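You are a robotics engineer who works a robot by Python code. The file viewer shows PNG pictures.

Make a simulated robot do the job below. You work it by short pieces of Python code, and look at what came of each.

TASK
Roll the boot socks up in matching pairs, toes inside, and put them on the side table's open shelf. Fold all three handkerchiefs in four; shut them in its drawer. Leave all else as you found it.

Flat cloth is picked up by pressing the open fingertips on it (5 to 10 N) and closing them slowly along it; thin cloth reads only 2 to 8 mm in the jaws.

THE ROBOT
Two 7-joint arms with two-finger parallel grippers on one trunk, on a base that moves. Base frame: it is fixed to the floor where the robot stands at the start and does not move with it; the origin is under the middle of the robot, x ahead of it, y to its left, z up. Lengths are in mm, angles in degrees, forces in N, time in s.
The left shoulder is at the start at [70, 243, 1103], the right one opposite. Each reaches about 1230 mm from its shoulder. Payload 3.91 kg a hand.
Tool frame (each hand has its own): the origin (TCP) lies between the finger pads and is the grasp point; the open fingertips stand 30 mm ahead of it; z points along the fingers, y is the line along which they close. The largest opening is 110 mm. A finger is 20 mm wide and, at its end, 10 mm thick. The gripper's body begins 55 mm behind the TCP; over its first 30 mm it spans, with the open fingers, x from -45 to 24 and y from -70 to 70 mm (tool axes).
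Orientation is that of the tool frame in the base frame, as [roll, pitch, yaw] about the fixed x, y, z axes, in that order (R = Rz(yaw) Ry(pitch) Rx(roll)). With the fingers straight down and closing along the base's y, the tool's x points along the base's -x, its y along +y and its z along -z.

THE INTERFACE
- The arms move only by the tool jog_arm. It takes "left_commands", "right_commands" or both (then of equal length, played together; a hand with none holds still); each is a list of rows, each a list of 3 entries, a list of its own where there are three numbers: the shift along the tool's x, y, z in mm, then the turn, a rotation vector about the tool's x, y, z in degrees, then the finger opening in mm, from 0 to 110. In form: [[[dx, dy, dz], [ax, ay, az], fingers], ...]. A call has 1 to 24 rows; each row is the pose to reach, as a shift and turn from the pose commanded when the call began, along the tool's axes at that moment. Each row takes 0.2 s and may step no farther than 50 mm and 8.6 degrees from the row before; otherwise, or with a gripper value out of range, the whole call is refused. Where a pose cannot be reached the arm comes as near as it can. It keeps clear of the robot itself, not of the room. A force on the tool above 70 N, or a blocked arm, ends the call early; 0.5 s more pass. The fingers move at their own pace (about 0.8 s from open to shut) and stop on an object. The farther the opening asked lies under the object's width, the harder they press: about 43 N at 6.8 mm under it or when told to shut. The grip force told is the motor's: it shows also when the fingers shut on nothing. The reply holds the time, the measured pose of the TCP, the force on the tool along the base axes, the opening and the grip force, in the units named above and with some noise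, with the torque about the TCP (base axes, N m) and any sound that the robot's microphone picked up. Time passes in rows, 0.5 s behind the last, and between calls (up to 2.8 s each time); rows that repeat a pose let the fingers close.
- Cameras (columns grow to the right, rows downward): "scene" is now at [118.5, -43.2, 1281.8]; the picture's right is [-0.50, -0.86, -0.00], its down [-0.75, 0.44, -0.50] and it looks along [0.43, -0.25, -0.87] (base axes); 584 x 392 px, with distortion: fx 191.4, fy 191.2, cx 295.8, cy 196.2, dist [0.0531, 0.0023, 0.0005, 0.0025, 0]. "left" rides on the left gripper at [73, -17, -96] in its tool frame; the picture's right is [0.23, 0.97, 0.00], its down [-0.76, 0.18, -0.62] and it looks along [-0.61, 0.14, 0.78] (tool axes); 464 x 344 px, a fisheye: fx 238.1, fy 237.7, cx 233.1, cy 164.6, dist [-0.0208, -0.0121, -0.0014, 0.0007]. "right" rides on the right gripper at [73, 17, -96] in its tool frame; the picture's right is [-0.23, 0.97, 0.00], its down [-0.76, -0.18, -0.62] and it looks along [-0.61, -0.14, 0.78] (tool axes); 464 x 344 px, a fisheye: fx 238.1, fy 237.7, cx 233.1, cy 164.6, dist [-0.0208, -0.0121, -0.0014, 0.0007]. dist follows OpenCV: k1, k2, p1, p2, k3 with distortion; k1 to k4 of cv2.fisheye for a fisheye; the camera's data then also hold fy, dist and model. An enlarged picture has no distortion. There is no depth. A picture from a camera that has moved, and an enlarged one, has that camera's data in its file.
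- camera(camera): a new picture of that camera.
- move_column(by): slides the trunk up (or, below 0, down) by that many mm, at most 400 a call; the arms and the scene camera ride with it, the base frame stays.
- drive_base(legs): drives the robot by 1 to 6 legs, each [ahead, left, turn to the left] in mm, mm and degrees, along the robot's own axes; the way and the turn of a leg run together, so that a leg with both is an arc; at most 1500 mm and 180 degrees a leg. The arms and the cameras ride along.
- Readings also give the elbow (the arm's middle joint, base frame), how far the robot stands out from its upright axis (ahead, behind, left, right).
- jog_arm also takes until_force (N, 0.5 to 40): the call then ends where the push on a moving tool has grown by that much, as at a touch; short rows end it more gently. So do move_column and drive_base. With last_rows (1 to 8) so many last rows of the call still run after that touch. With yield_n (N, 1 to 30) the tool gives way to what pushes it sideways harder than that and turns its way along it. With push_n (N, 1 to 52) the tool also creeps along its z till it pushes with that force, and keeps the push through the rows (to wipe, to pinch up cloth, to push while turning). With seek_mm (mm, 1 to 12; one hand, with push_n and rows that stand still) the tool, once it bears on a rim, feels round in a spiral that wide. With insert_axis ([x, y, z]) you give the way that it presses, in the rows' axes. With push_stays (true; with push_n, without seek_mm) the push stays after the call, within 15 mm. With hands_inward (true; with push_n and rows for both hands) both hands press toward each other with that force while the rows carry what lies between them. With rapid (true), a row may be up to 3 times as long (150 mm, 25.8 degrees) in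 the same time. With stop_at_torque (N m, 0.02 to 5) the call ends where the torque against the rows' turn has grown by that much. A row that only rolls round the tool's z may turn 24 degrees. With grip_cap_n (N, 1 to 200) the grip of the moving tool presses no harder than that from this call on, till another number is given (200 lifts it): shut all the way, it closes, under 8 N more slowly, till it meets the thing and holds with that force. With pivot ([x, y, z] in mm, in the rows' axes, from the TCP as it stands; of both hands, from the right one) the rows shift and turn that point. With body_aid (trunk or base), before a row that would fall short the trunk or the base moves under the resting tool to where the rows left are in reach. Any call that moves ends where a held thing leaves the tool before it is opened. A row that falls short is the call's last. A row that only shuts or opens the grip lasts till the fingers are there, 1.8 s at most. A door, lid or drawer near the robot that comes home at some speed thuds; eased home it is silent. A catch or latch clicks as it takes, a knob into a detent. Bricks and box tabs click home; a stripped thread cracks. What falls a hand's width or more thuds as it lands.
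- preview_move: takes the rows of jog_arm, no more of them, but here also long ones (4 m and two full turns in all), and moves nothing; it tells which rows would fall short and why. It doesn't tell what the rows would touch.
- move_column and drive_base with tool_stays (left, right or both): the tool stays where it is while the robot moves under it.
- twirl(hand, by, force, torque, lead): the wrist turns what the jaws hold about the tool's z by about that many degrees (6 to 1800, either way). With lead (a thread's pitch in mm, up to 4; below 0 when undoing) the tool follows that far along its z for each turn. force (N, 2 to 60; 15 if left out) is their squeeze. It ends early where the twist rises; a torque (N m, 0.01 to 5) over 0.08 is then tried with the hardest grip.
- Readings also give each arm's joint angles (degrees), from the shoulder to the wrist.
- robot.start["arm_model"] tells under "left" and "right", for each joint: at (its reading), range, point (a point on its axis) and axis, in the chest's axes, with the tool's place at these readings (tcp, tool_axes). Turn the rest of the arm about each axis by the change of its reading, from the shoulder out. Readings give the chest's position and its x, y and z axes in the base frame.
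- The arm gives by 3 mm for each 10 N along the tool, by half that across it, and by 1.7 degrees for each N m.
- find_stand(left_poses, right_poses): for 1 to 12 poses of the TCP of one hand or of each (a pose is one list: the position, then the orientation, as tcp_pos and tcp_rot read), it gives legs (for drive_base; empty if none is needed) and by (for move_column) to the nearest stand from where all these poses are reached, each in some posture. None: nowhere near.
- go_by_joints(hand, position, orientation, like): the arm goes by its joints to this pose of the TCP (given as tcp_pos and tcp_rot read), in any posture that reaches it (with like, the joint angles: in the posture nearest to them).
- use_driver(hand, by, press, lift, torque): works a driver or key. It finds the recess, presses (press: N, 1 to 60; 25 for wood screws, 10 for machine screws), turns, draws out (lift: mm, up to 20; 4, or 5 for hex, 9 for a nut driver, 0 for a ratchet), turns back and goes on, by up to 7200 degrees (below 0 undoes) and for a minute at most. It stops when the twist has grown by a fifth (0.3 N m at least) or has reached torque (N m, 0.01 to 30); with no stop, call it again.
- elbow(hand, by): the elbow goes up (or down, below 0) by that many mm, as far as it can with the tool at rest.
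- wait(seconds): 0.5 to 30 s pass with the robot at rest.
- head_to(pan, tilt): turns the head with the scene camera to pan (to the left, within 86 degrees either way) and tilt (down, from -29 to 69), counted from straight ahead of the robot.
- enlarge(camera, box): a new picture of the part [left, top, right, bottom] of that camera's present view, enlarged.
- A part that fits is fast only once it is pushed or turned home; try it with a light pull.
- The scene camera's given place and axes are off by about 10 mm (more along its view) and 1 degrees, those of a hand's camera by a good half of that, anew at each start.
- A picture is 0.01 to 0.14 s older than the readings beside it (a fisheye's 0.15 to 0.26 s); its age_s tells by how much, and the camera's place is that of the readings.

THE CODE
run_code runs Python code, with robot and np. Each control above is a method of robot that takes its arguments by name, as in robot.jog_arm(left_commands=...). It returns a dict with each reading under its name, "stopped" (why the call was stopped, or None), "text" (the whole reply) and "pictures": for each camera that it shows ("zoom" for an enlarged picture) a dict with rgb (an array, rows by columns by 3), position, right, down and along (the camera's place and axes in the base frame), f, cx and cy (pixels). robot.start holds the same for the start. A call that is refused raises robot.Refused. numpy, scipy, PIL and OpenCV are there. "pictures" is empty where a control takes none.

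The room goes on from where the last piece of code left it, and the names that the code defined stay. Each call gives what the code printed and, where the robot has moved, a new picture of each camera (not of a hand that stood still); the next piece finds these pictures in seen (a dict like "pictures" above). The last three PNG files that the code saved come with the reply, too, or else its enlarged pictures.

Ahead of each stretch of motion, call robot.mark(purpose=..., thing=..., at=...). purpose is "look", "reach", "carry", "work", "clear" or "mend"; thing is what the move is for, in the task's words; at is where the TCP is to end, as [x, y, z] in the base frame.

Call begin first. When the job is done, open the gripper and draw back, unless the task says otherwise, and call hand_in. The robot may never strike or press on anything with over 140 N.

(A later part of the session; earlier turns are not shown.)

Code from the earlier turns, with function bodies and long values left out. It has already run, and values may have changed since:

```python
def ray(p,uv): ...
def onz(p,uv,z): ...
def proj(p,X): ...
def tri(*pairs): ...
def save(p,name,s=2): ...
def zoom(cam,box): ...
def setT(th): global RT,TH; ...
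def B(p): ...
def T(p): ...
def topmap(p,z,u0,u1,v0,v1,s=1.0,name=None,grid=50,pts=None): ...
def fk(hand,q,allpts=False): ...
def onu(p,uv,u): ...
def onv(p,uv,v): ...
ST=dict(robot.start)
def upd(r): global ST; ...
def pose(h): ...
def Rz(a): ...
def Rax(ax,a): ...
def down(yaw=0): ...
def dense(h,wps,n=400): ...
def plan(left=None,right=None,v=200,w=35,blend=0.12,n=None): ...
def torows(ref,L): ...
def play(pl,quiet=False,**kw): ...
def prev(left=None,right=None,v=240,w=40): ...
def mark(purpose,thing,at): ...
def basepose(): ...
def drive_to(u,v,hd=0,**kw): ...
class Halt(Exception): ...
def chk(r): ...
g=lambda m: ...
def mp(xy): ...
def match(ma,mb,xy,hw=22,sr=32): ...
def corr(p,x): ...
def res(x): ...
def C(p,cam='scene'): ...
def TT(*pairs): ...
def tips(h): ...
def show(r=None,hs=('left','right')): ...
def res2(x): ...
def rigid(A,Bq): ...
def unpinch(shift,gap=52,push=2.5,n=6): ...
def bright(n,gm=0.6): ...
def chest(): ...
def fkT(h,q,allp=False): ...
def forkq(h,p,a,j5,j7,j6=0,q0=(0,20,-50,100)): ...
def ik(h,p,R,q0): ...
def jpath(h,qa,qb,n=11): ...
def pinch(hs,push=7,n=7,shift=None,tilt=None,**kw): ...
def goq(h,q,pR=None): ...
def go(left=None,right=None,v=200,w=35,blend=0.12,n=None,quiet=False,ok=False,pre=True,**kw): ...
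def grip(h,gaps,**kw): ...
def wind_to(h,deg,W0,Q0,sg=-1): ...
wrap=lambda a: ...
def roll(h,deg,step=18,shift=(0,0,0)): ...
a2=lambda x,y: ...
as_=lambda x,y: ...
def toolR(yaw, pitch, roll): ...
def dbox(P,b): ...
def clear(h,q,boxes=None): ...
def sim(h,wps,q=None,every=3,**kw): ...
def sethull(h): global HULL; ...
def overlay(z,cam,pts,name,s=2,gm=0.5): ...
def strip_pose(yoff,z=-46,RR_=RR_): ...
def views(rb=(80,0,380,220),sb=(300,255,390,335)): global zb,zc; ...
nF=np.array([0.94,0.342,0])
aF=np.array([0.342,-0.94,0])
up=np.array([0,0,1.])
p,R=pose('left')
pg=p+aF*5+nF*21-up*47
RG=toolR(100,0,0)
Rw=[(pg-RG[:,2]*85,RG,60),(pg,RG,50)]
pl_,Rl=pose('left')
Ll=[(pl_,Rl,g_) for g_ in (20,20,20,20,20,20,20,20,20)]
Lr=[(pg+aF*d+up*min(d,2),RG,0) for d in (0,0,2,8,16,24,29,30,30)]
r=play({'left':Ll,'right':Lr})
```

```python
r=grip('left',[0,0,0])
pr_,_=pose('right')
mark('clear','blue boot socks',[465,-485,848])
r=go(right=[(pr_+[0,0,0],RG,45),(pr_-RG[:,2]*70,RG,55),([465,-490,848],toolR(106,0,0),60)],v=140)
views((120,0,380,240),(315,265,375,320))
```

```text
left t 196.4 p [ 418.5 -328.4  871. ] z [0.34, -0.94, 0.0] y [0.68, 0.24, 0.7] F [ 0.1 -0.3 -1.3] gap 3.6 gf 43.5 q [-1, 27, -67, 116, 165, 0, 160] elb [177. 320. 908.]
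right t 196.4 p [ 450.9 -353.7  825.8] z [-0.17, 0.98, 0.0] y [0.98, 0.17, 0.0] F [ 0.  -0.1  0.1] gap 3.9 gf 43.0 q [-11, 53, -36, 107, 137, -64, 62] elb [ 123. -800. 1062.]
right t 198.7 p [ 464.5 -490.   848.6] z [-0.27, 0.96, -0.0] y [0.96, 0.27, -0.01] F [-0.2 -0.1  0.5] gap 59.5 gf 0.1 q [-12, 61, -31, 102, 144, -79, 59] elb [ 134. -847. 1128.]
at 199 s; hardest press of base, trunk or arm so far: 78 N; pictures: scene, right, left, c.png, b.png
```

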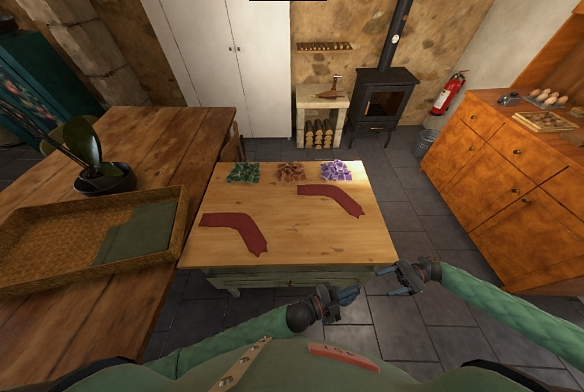

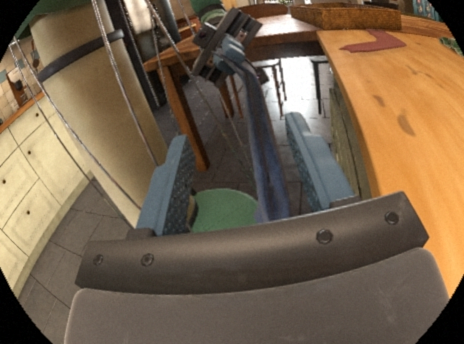

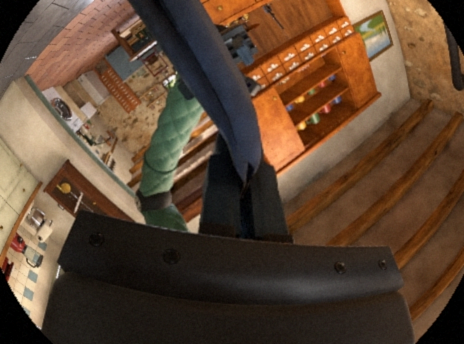

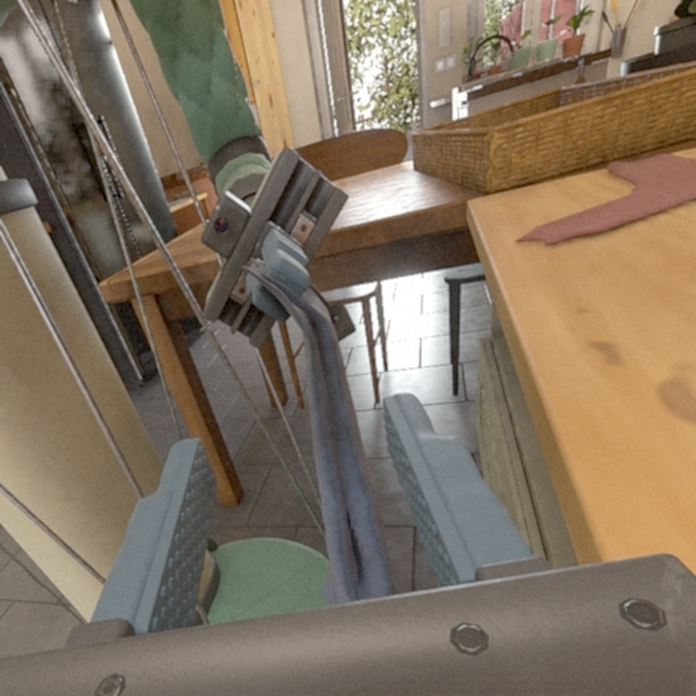

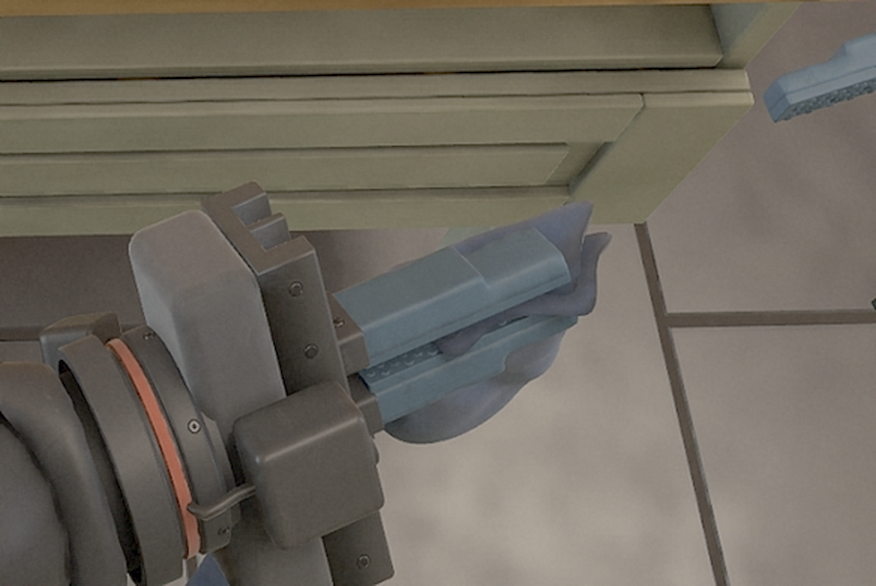

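```python
mark('work','blue boot socks',pl_)
r=roll('left',310)
views((150,0,340,170),(315,260,385,320))
```

```text
left t 203.8 p [ 418.8 -328.4  870.1] z [0.34, -0.94, 0.0] y [0.94, 0.34, -0.1] F [-0.1 -0.2 -1.4] gap 3.6 gf 42.6 q [-1, 27, -67, 116, 6, 0, 10] elb [177. 321. 908.]
["left joints allow a turn about the tool's z of: [350.0, -320.0]"]
at 204 s; hardest press of base, trunk or arm so far: 78 N; pictures: scene, left, c.png, b.png
```

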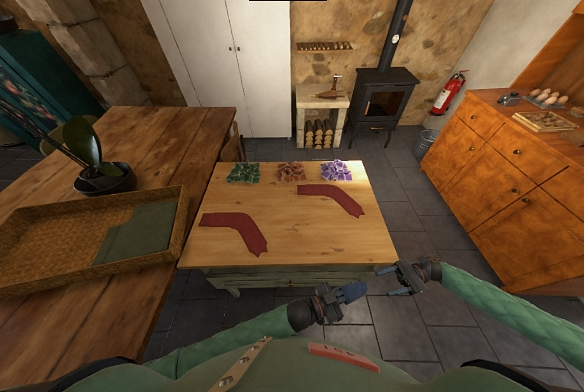

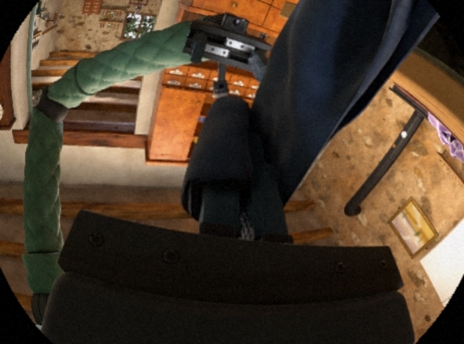

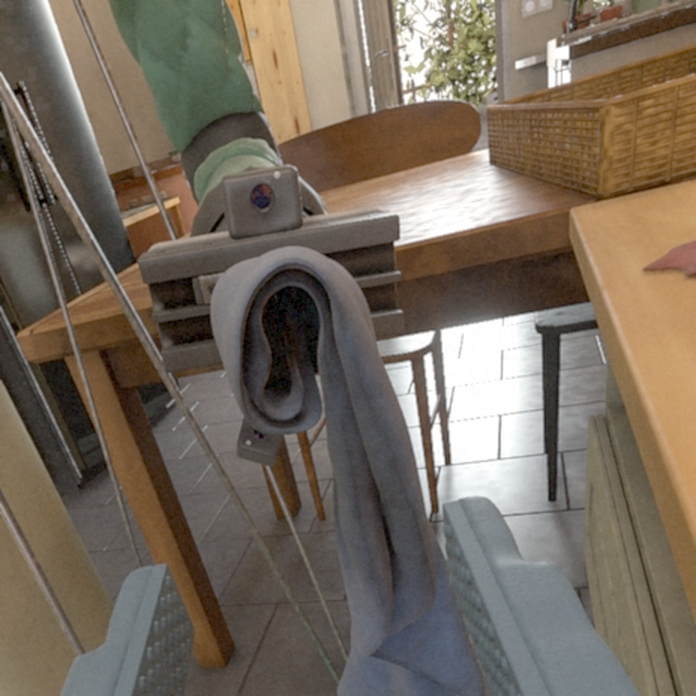

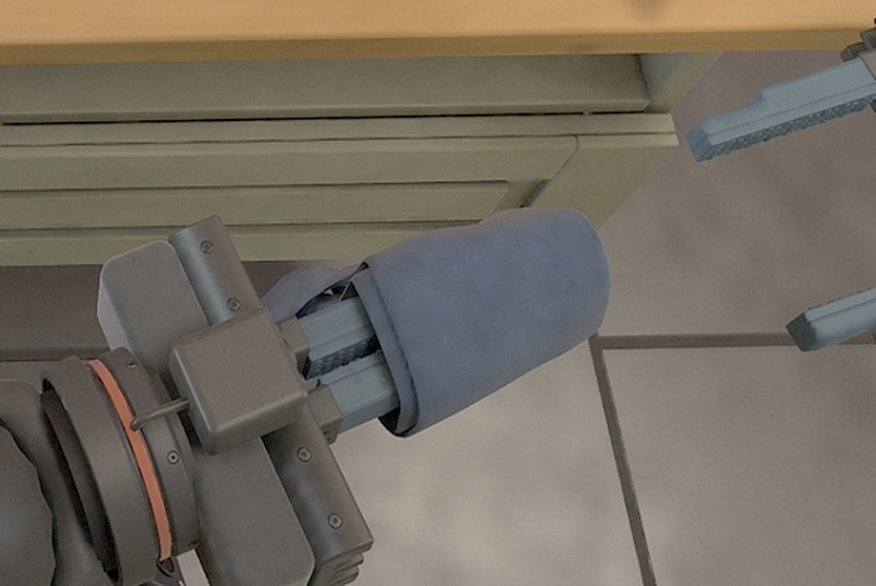

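```python
r=roll('left',160)
views((150,0,340,170),(315,260,385,320))
```

```text
left t 208.2 p [ 419.  -328.3  870.4] z [0.34, -0.94, 0.0] y [-0.85, -0.3, 0.43] F [ 0.1 -0.2 -1.3] gap 3.6 gf 42.5 q [-2, 27, -66, 116, -75, 1, -71] elb [171. 319. 906.]
["left joints allow a turn about the tool's z of: [190.0, -360.0]"]
at 209 s; hardest press of base, trunk or arm so far: 78 N; pictures: scene, left, c.png, b.png
```

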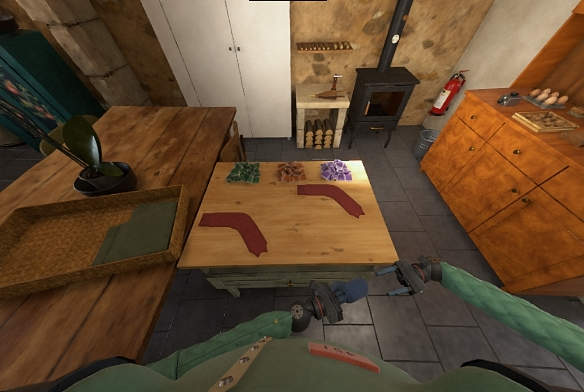

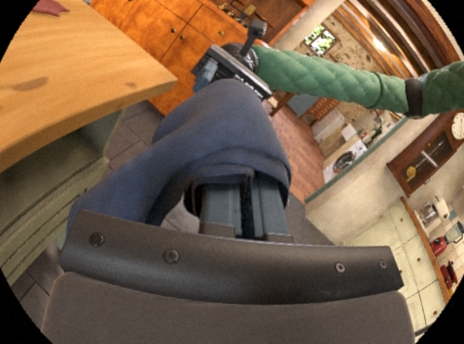

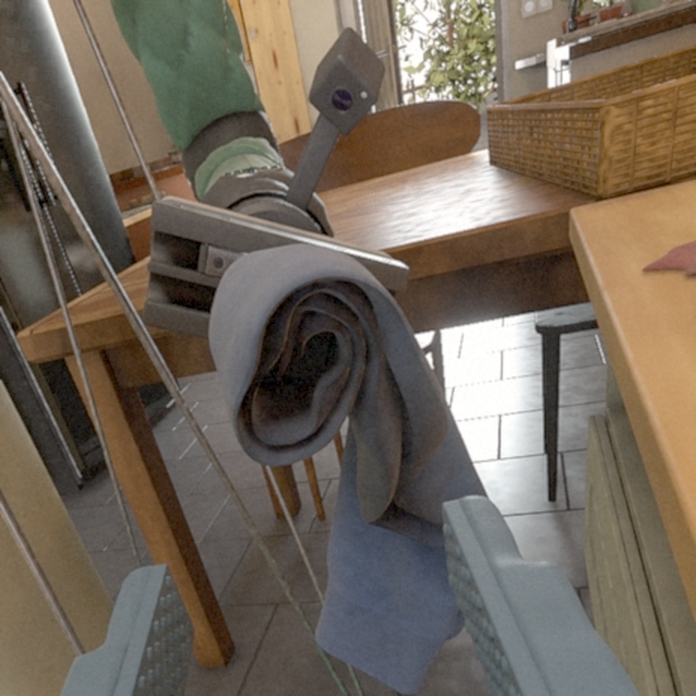

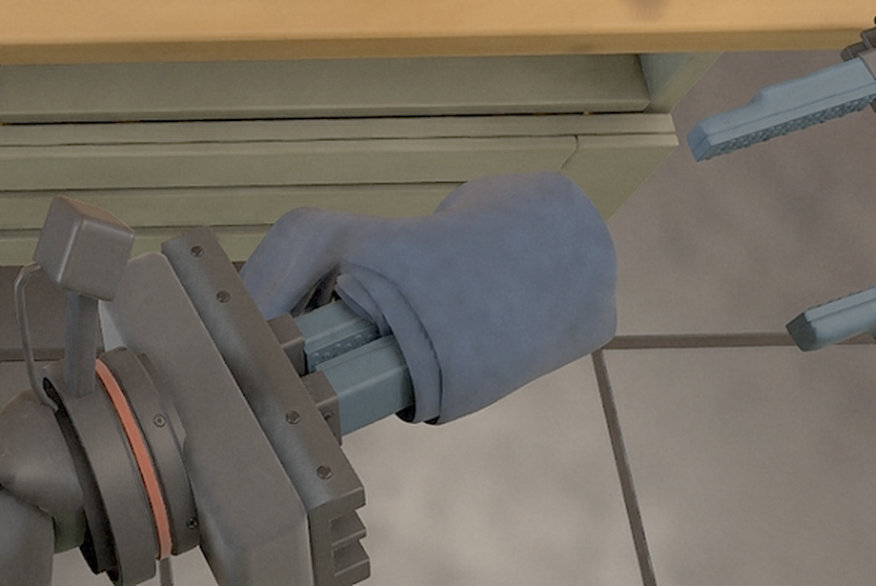

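```python
q0=np.array(ST['left_joint angles']);P0_,R0_=fkT('left',q0);pm,Rm=pose('left')
def qpose(q):
    P,R=fkT('left',q);return P+(pm-P0_),R@(R0_.T@Rm)
Lw=[]
for t in (0.25,0.5,0.75,1):
    q=q0.copy();q[3]-=22*t;P,R=qpose(q);Lw.append((P,R@Rz(20*t*t),0))
print(Lw[-1][0],Lw[-1][1][:,2])
r=go(Lw,v=170)
print([l for l in r['text'].split('\n') if 'allow' in l])
r=roll('left',90)
zb=zoom('scene',[295,280,365,340]);save(zb,'b.png',1.5);bright('b.png')
```

```text
[ 433.5 -256.   617.5] [ 0.4 -0.9 -0.4]
left t 212.4 p [ 432.4 -256.6  617.8] z [0.37, -0.85, -0.37] y [-0.9, -0.43, 0.09] F [ 0.3 -0.1 -1.1] gap 3.6 gf 43.3 q [-1, 27, -68, 94, -82, 0, -83] elb [177. 319. 907.]
["left joints allow a turn about the tool's z of: [170.0, -360.0]"]
left t 214.1 p [ 432.1 -256.8  618.4] z [0.37, -0.85, -0.37] y [-0.23, 0.3, -0.93] F [ 0.1 -0.2 -1.1] gap 3.5 gf 43.1 q [-1, 27, -68, 94, -110, 0, -144] elb [181. 321. 908.]
["left joints allow a turn about the tool's z of: [80.0, -360.0]"]
at 214 s; hardest press of base, trunk or arm so far: 78 N; pictures: scene, left, b.png
```

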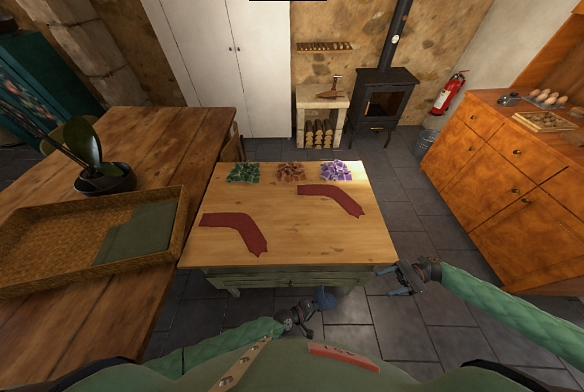

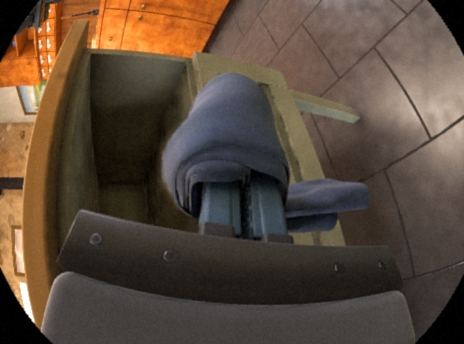

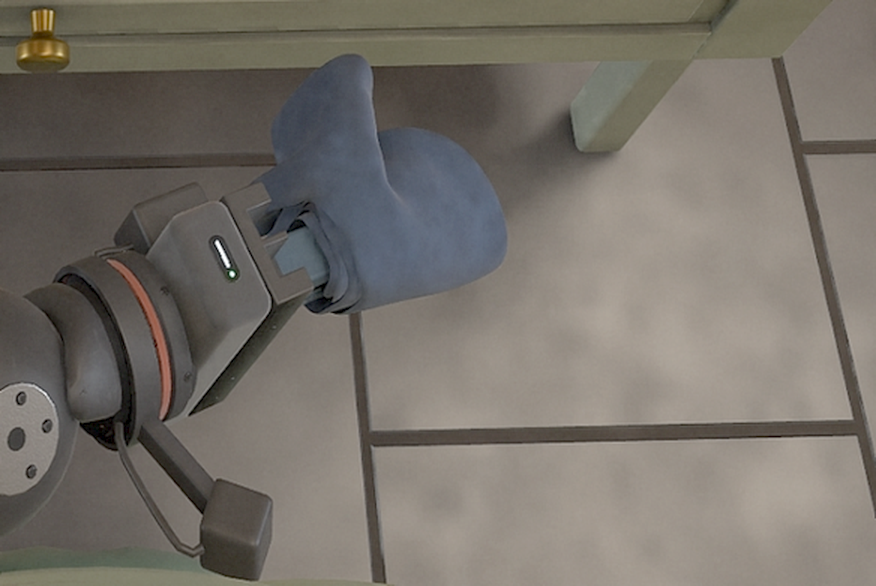

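```python
RG=toolR(100,0,0)
Rw=[([450,-470,770],toolR(98,0,0),70),([452,-440,660],toolR(98,0,0),80),([468,-395,585],RG,80)]
sethull('right');sim('right',Rw,every=1)
mark('reach','blue boot socks',[468,-395,585])
r=go(right=Rw,v=170)
views((130,0,360,200),(295,280,365,340))
```

```text
0 [ 463. -488.  841.] [-12, 60, -31, 100, 144, -79, 58] elb [ 134. -841. 1121.] [(34, 'hand', 'top'), (49, 'wrist', 'top')] err 0.0
1 [ 458. -482.  817.] [-13, 59, -31, 99, 143, -78, 57] elb [ 126. -832. 1107.] [(11, 'hand', 'top'), (39, 'wrist', 'top')] err 0.0
2 [ 454. -473.  782.] [-13, 56, -32, 96, 142, -76, 55] elb [ 119. -816. 1085.] [(11, 'hand', 'top'), (35, 'wrist', 'top')] err 0.0
3 [ 451. -464.  747.] [-12, 52, -33, 92, 141, -76, 53] elb [ 118. -797. 1061.] [(16, 'hand', 'top'), (35, 'wrist', 'top')] err 0.0
4 [ 451. -454.  712.] [-11, 49, -35, 87, 140, -77, 52] elb [ 122. -777. 1037.] [(22, 'hand', 'top'), (39, 'wrist', 'top')] err 0.0
5 [ 453. -443.  677.] [-9, 46, -36, 82, 138, -78, 50] elb [ 131. -755. 1014.] [(46, 'hand', 'top'), (52, 'wrist', 'top')] err 0.0
6 [ 456. -429.  644.] [-7, 43, -38, 77, 136, -80, 49] elb [ 143. -731.  992.] [(44, 'hand', 'top'), (71, 'wrist', 'top')] err 0.0
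7 [ 462. -412.  613.] [-4, 39, -39, 72, 135, -81, 47] elb [ 158. -705.  971.] [(48, 'hand', 'top'), (54, 'hand', 'case')] err 0.0
8 [ 466. -399.  592.] [-2, 37, -40, 68, 133, -82, 46] elb [ 171. -686.  957.] [(39, 'hand', 'case'), (45, 'wrist', 'case')] err 0.0
9 [ 468. -395.  585.] [-2, 36, -41, 67, 133, -83, 46] elb [ 175. -679.  953.] [(36, 'hand', 'case'), (40, 'wrist', 'case')] err 0.0
right t 216.8 p [ 468.  -395.4  584.5] z [-0.17, 0.99, 0.0] y [0.99, 0.17, -0.0] F [0.  0.  0.4] gap 79.5 gf 0.1 q [-3, 36, -40, 68, 132, -82, 46] elb [ 169. -680.  952.]
at 217 s; hardest press of base, trunk or arm so far: 78 N; pictures: scene, right, c.png, b.png
```

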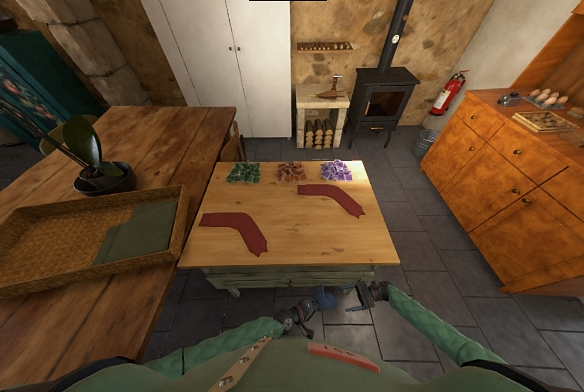

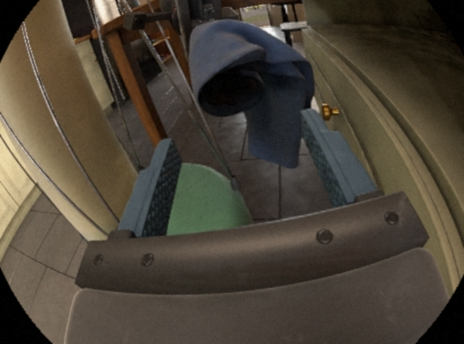

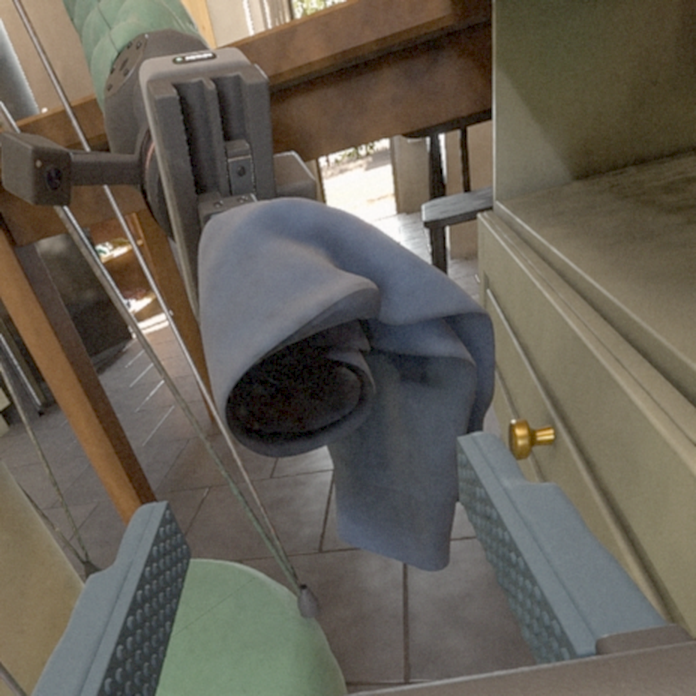

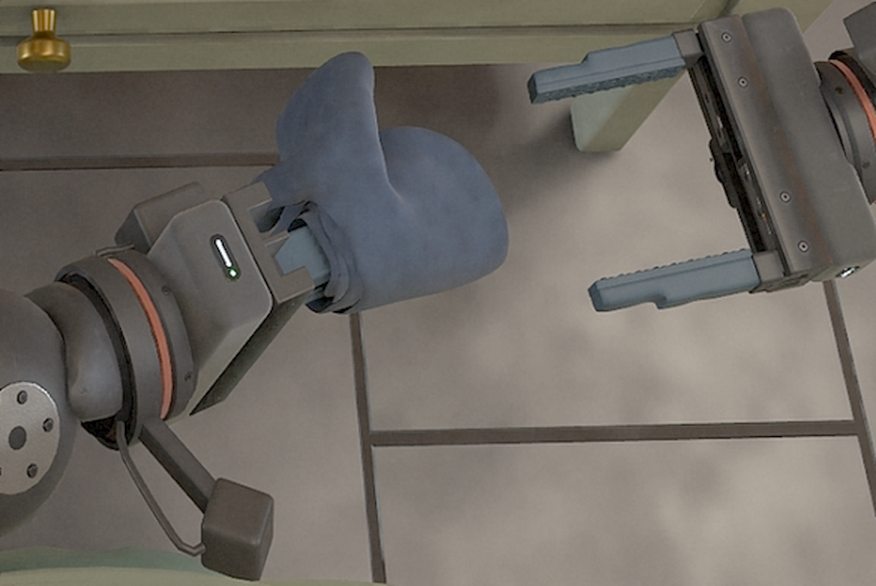

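```python
mark('work','blue boot socks',pose('left')[0])
r=roll('left',72)
views((130,0,360,200),(295,280,365,340))
```

```text
left t 218.5 p [ 432.7 -256.3  617.7] z [0.37, -0.85, -0.37] y [0.79, 0.5, -0.37] F [ 0.2  0.1 -0.9] gap 3.5 gf 43.2 q [-1, 27, -68, 94, -153, 0, -174] elb [177. 319. 907.]
["left joints allow a turn about the tool's z of: [10.0, -360.0]"]
at 219 s; hardest press of base, trunk or arm so far: 78 N; pictures: scene, right, left, c.png, b.png
```

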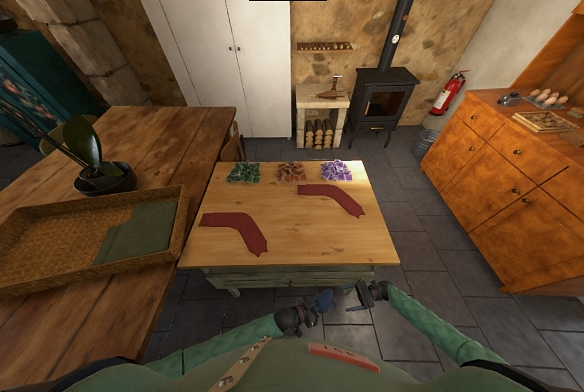

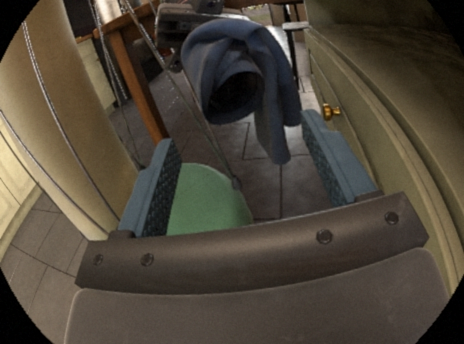

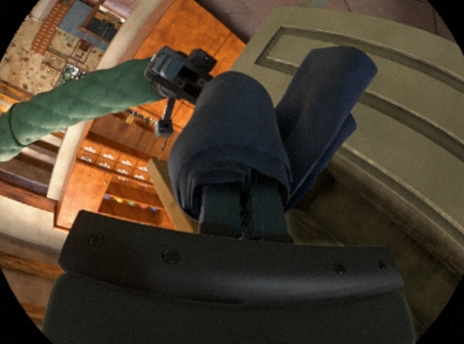

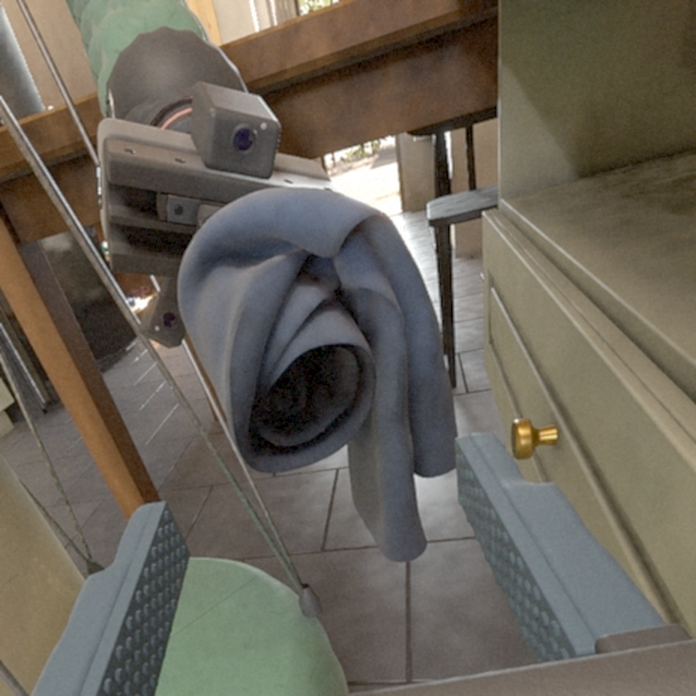

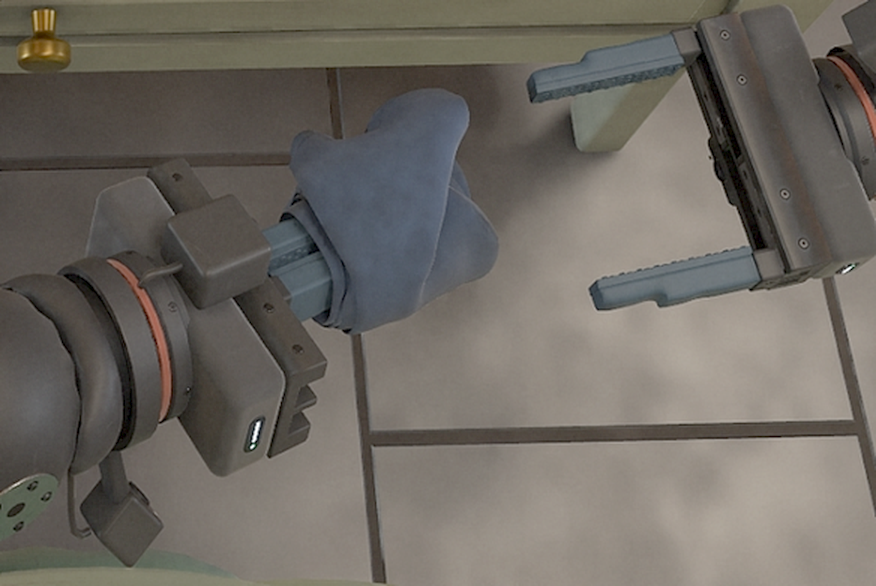

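```python
pl_,Rl=pose('left')
def rollof(R):
    z=R[:,2];yaw=np.degrees(np.arctan2(z[1],z[0]));pit=-np.degrees(np.arcsin(z[2]));M=toolR(yaw,pit,0).T@R
    return yaw,pit,np.degrees(np.arctan2(M[1,0],M[0,0]))
print(rollof(Rl))
yl,pil,rl=rollof(Rl)
pL=np.array([410,-262,620.]);RL=toolR(-75,21,rl-12);aL=RL[:,2];nL=np.array([0.966,0.259,0]);uL=np.cross(aL,nL)
print(uL)
RG=toolR(105,-21,0);pg=pL+aL*64-uL*6+nL*2
Lw=[(pL,RL,0)];Rw=[(pg+aL*55+nL*8,RG,110)]
sethull('right');sim('right',Rw+[(pg,RG@Rz(60),50)],every=3);sethull('left');sim('left',Lw)
r=go(Lw,Rw,v=90)
p,R=pose('left')
zc=zoom('right',[130,20,360,220]);overlay(zc,'right',[p+R@[0,0,z] for z in(30,55)]+[p+R@[0,0,45]+nL*x+uL*y for x,y in((-30,0),(30,0),(0,30),(0,-30),(60,0))],'c.png',s=1.6,gm=0.5)
zb=zoom('scene',[295,280,365,340]);overlay(zb,'scene',[p+R@[0,0,z] for z in(-55,0,30,50,70)],'b.png',s=1.6,gm=0.6)
```

```text
(np.float64(-66.84775757356736), np.float64(21.682458419691592), np.float64(156.57216296048958))
[ 0.1 -0.3  0.9]
0 [ 467. -393.  584.] [-2, 35, -40, 66, 133, -85, 45] elb [ 177. -670.  948.] [(36, 'hand', 'case'), (36, 'wrist', 'case')] err 0.0
3 [ 450. -368.  574.] [1, 28, -42, 54, 138, -102, 43] elb [ 203. -611.  916.] [(40, 'wrist', 'case'), (45, 'fore', 'case')] err 0.0
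6 [ 441. -349.  578.] [2, 28, -45, 54, 141, -102, 60] elb [ 205. -608.  915.] [(48, 'wrist', 'case'), (53, 'fore', 'case')] err 0.0
9 [ 434. -333.  585.] [2, 29, -49, 57, 144, -99, 79] elb [ 205. -618.  919.] [(50, 'hand', 'case'), (55, 'wrist', 'case')] err 0.0
12 [ 427. -318.  591.] [3, 30, -53, 59, 147, -96, 97] elb [ 207. -626.  924.] [(39, 'hand', 'case'), (62, 'wrist', 'case')] err 0.0
13 [ 427. -317.  591.] [3, 30, -53, 60, 147, -96, 99] elb [ 207. -627.  924.] [(37, 'hand', 'case'), (62, 'wrist', 'case')] err 0.0
0 [ 430. -257.  618.] [0, 27, -69, 94, -153, 0, -172] elb [187. 321. 906.] [(77, 'upper', 'dining'), (123, 'fore', 'dining')] err 0.0
3 [ 410. -262.  620.] [8, 29, -80, 94, -146, -3, -164] elb [247. 338. 919.] [(85, 'upper', 'dining'), (114, 'fore', 'dining')] err 0.0
left t 221.4 p [ 409.8 -261.8  620.3] z [0.24, -0.9, -0.36] y [0.73, 0.41, -0.54] F [-0.3 -0.1 -1.1] gap 3.5 gf 42.9 q [8, 30, -80, 94, -146, -2, -165] elb [244. 338. 921.]
right t 221.4 p [ 447.9 -364.8  571.9] z [-0.24, 0.9, 0.36] y [0.97, 0.25, 0.0] F [ 0.2 -0.1  0.5] gap 108.5 gf 0.1 q [2, 27, -43, 52, 139, -104, 40] elb [ 205. -604.  912.]
at 222 s; hardest press of base, trunk or arm so far: 78 N; pictures: scene, right, left, c.png, b.png
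```

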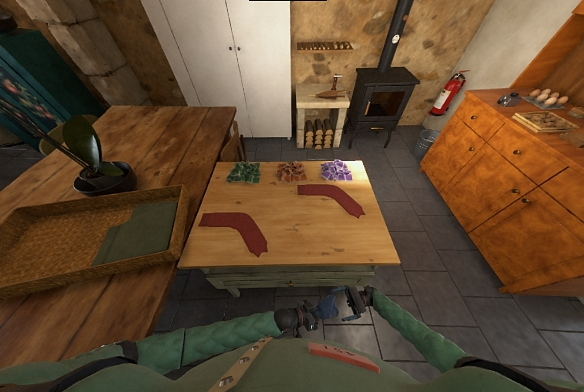

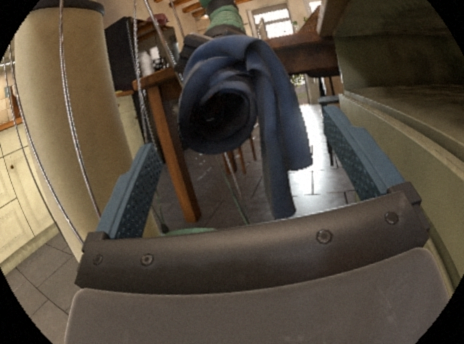

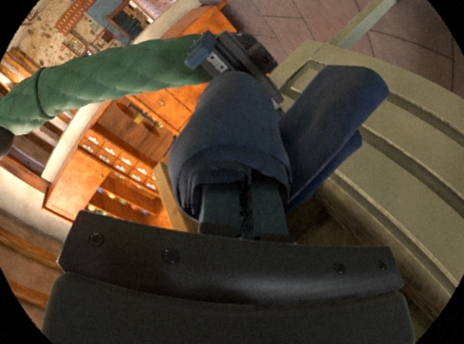

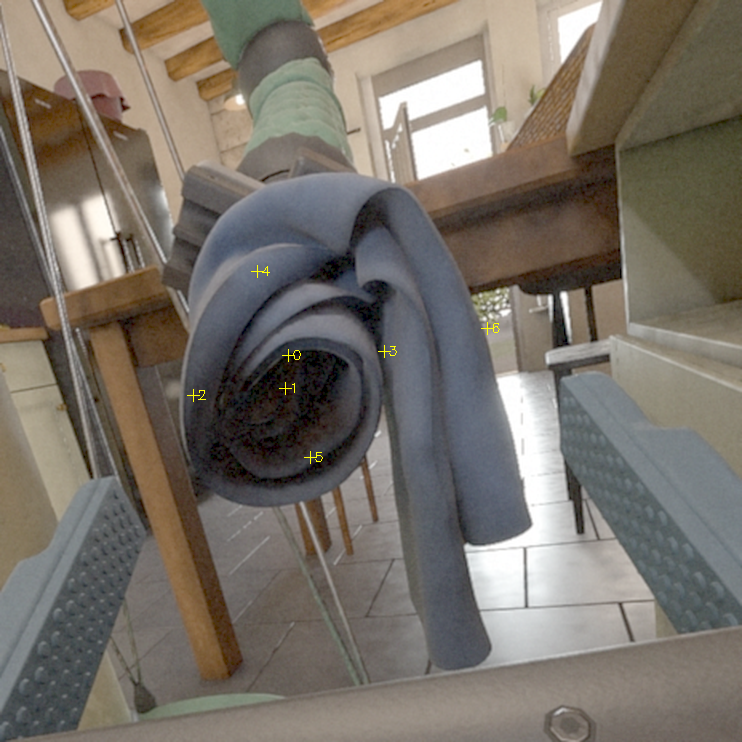

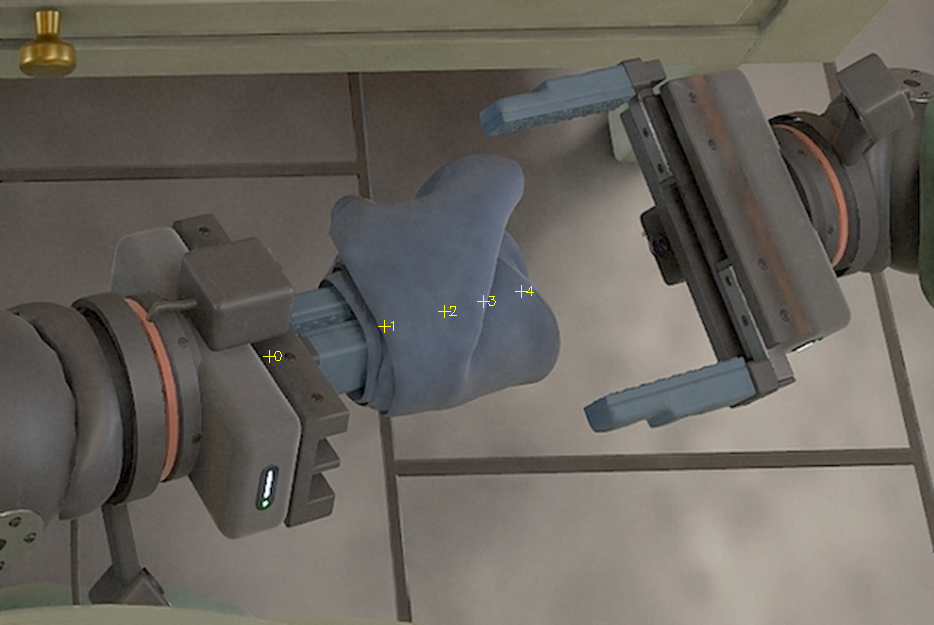

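```python
pg=pL+aL*66-uL*9
Rw=[(pg+nL*10+uL*2,RG,110),(pg+nL*6,RG@Rz(22),100),(pg+nL*2,RG@Rz(44),80),(pg,RG@Rz(56),55)]
mark('reach','blue boot socks',pg)
r=go(right=Rw,v=70,w=38)
zc=zoom('right',[100,20,380,240]);save(zc,'c.png',1.4);bright('c.png',0.5)
zb=zoom('scene',[295,280,365,340]);save(zb,'b.png',1.5);bright('b.png')
```

```text
right t 225.8 p [ 424.9 -318.2  587.7] z [-0.24, 0.9, 0.36] y [0.46, 0.43, -0.77] F [-1.4 -1.4  0.8] gap 55.2 gf 1.0 q [3, 30, -54, 60, 147, -96, 94] elb [ 206. -631.  924.]
at 226 s; hardest press of base, trunk or arm so far: 78 N; pictures: scene, right, c.png, b.png
```

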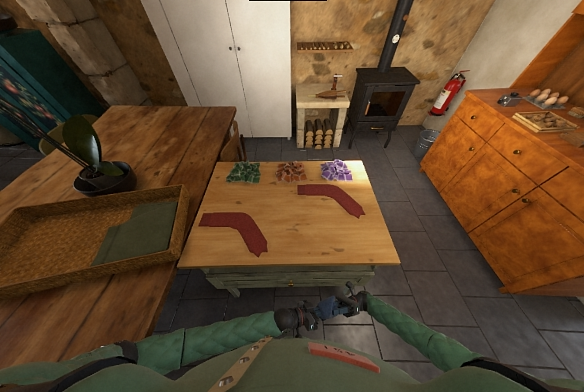

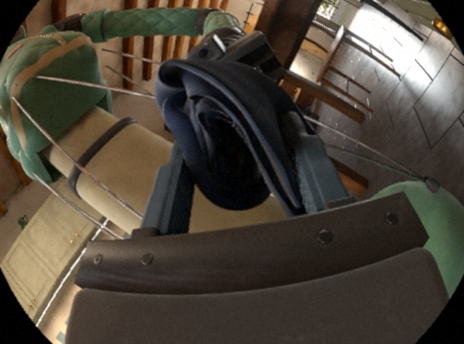

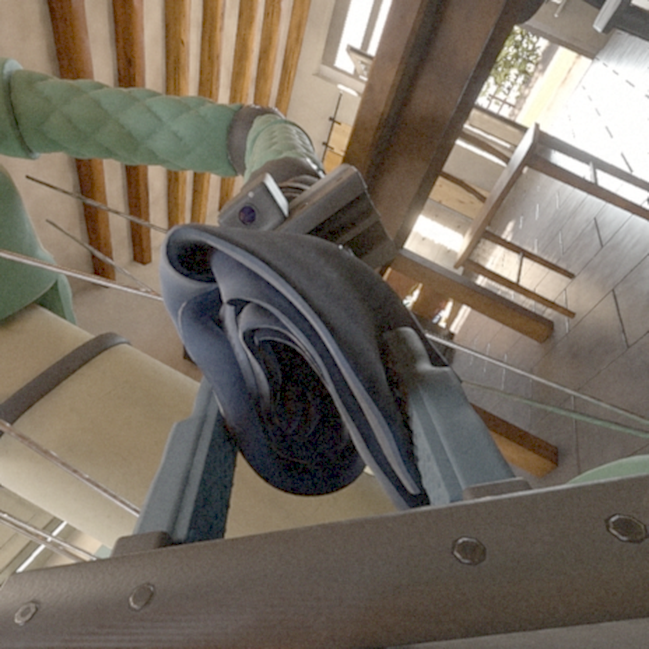

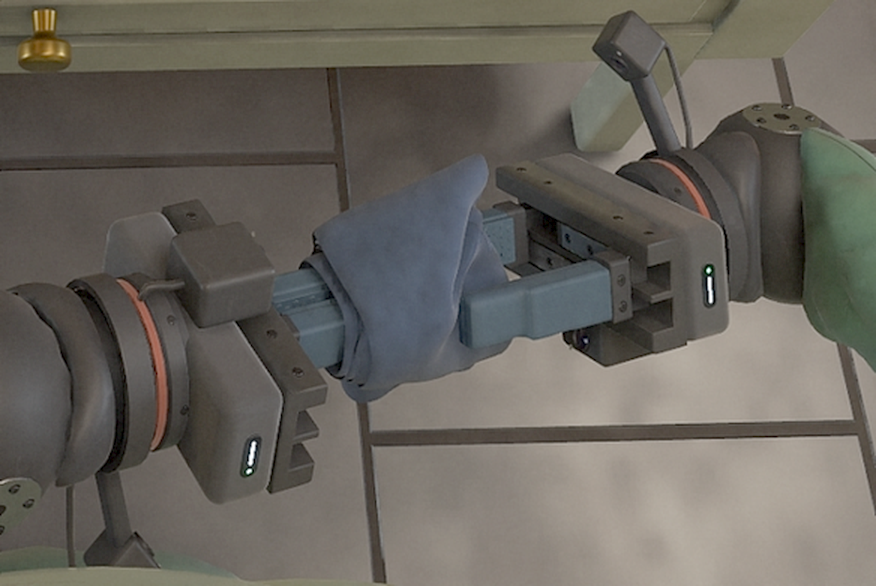

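```python
r=grip('right',[40,25,12,0,0])
zc=zoom('right',[100,20,380,240]);save(zc,'c.png',1.4);bright('c.png',0.5)
zb=zoom('scene',[295,280,365,340]);save(zb,'b.png',1.5);bright('b.png')
```

```text
left t 228.3 p [ 409.8 -257.9  618.8] z [0.25, -0.9, -0.37] y [0.73, 0.42, -0.54] F [ 0.7  9.1 -1.2] gap 3.6 gf 42.9 q [7, 30, -79, 94, -145, -2, -165] elb [241. 341. 921.]
right t 228.3 p [ 425.5 -321.5  587.3] z [-0.25, 0.9, 0.36] y [0.46, 0.43, -0.77] F [-1.2 -9.6  2.4] gap 15.5 gf 36.4 q [3, 30, -54, 60, 147, -96, 94] elb [ 206. -631.  924.]
at 229 s; hardest press of base, trunk or arm so far: 78 N; pictures: scene, right, left, c.png, b.png
```

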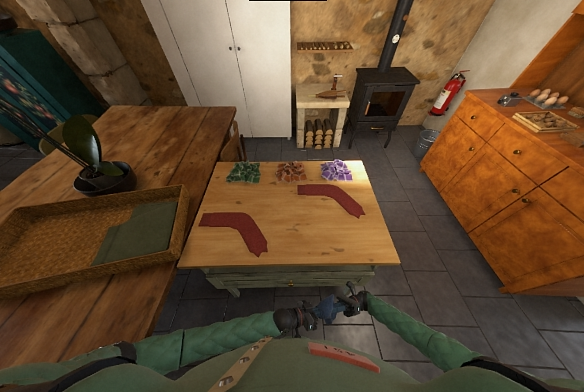

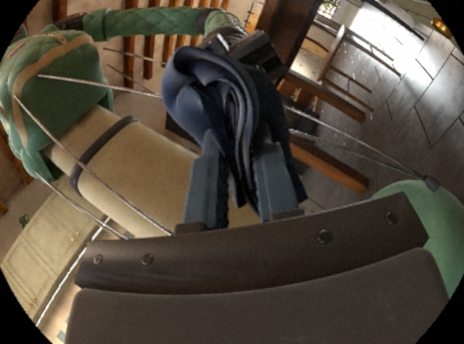

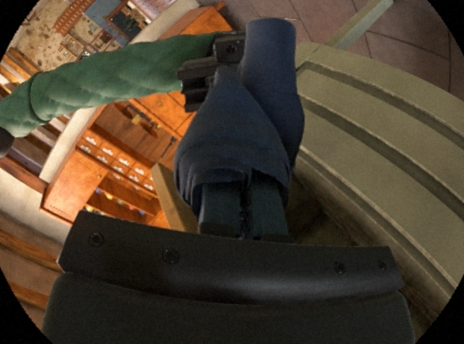

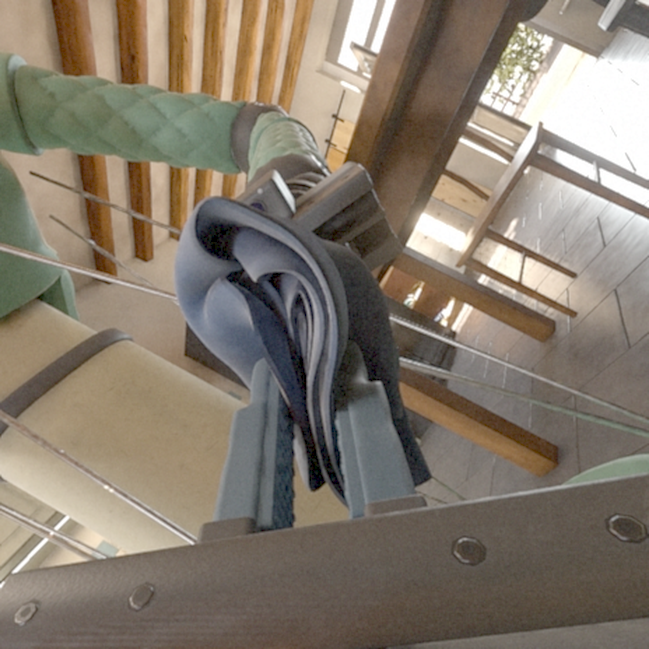

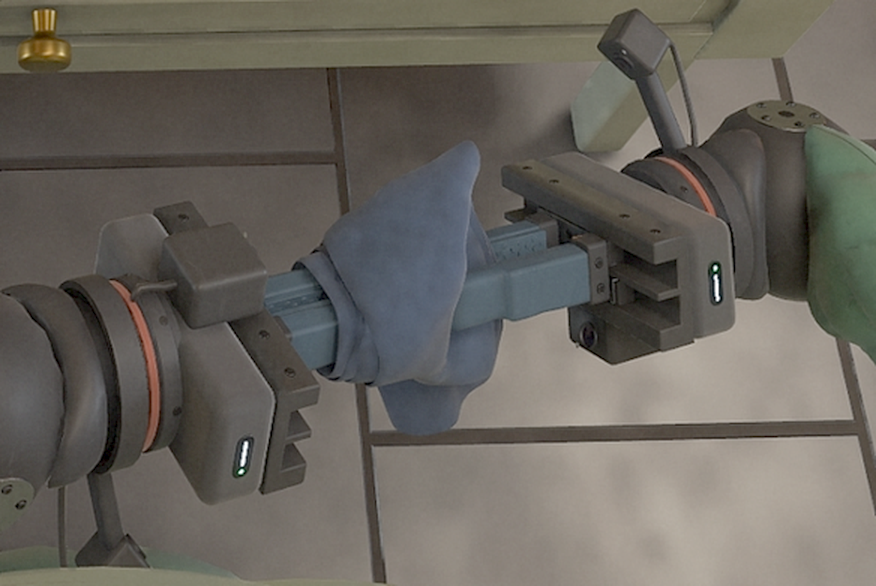

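```python
mark('clear','blue boot socks',pL-aL*100)
Ll=[(pL-aL*d,RL@Rz(a),g_) for d,a,g_ in ((4,0,12),(7,-3,12),(9,-8,12),(13,-13,12),(20,-17,12),(28,-20,12),(36,-20,12),(42,-20,12),(44,-20,12))]
pm,Rm=pose('left')
Ll=[(p+(pm-pL),R,g_) for p,R,g_ in Ll]
r=play({'left':[(p-(pm-pL)*min(1,i/3)*0,R,g_) for i,(p,R,g_) in enumerate(Ll)]});chk(r);show(None,('right',))
zb=zoom('scene',[285,280,365,345]);save(zb,'b.png',1.5);bright('b.png')
zc=zoom('left',[120,10,380,260]);save(zc,'c.png',1.4);bright('c.png',0.5)
```

```text
left t 231.1 p [ 399.1 -221.9  635.2] z [0.24, -0.91, -0.35] y [0.48, 0.42, -0.77] F [-0.2 -0.3 -1.4] gap 11.6 gf 0.0 q [9, 34, -82, 98, -136, -5, -154] elb [249. 378. 943.]
right t 231.1 p [ 425.3 -317.8  588. ] z [-0.24, 0.9, 0.36] y [0.46, 0.43, -0.78] F [-0.3  0.1  0.2] gap 13.4 gf 27.5 q [3, 30, -54, 60, 147, -96, 95] elb [ 206. -631.  924.]
at 231 s; hardest press of base, trunk or arm so far: 78 N; pictures: scene, right, left, b.png, c.png
```

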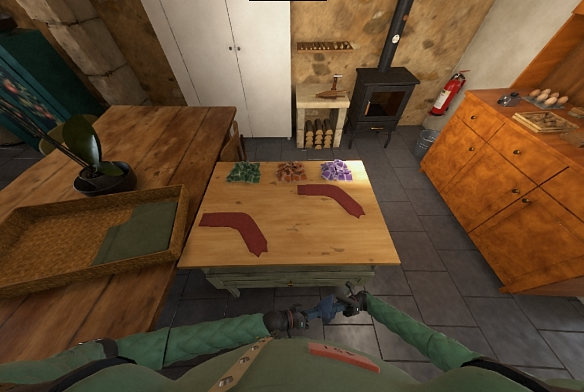

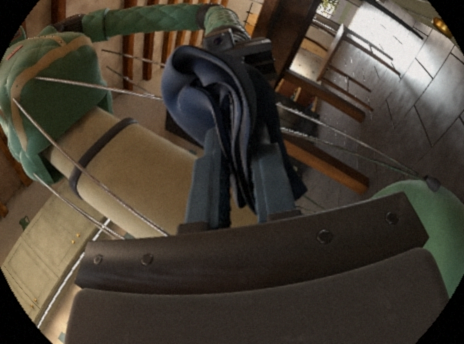

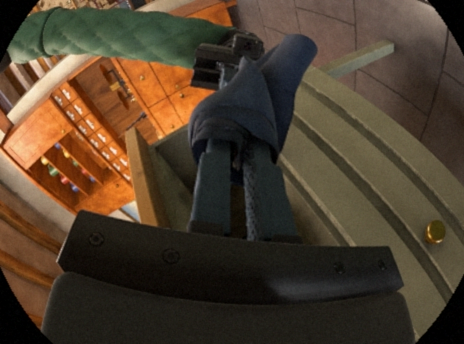

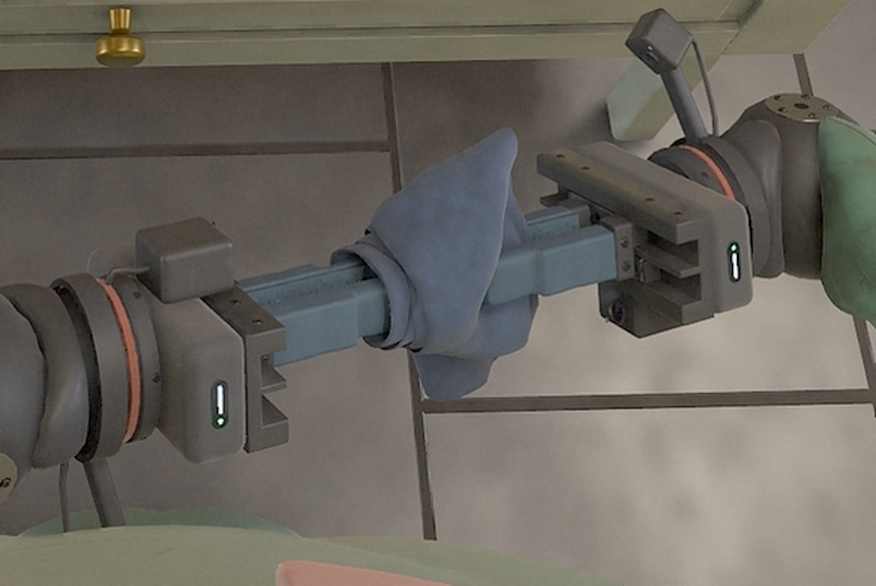

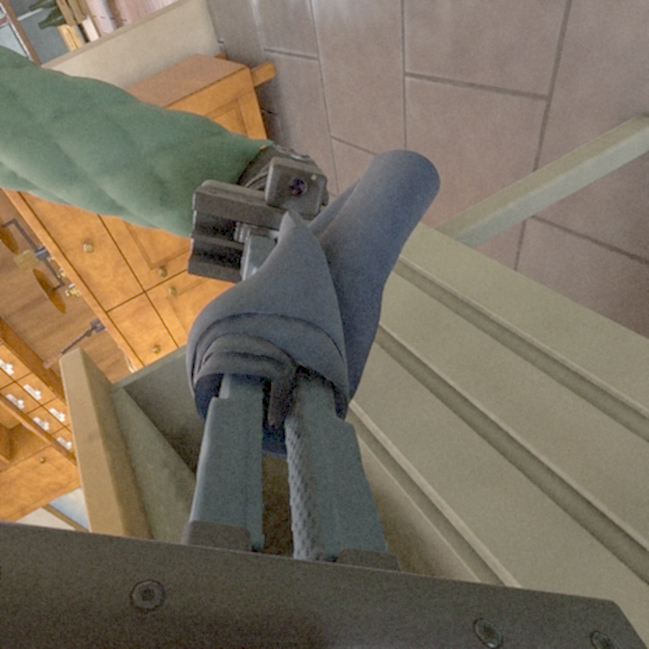

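```python
pm,Rm=pose('left')
r=go([(pm-aL*50,Rm,12),(pm-aL*75+[0,0,25],Rm,30)],v=90)
mark('work','blue boot socks',pg)
r=go(right=[(pg,RG@Rz(-25),0)],w=42)
zb=zoom('scene',[285,280,365,345]);save(zb,'b.png',1.5);bright('b.png')
zc=zoom('left',[140,20,340,200]);save(zc,'c.png',1.4);bright('c.png',0.5)
```

```text
left t 233.5 p [ 381.6 -153.8  687.5] z [0.24, -0.9, -0.35] y [0.48, 0.43, -0.77] F [-0.3 -0.2 -1.1] gap 31.2 gf 0.0 q [6, 43, -80, 108, -136, -3, -154] elb [225. 448. 989.]
right t 236.9 p [ 425.2 -319.1  587.6] z [-0.24, 0.9, 0.36] y [0.92, 0.08, 0.39] F [-0.  -0.2  0.1] gap 13.2 gf 27.0 q [-3, 25, -37, 59, 135, -101, 19] elb [ 163. -591.  904.]
at 237 s; hardest press of base, trunk or arm so far: 78 N; pictures: scene, right, left, b.png, c.png
```

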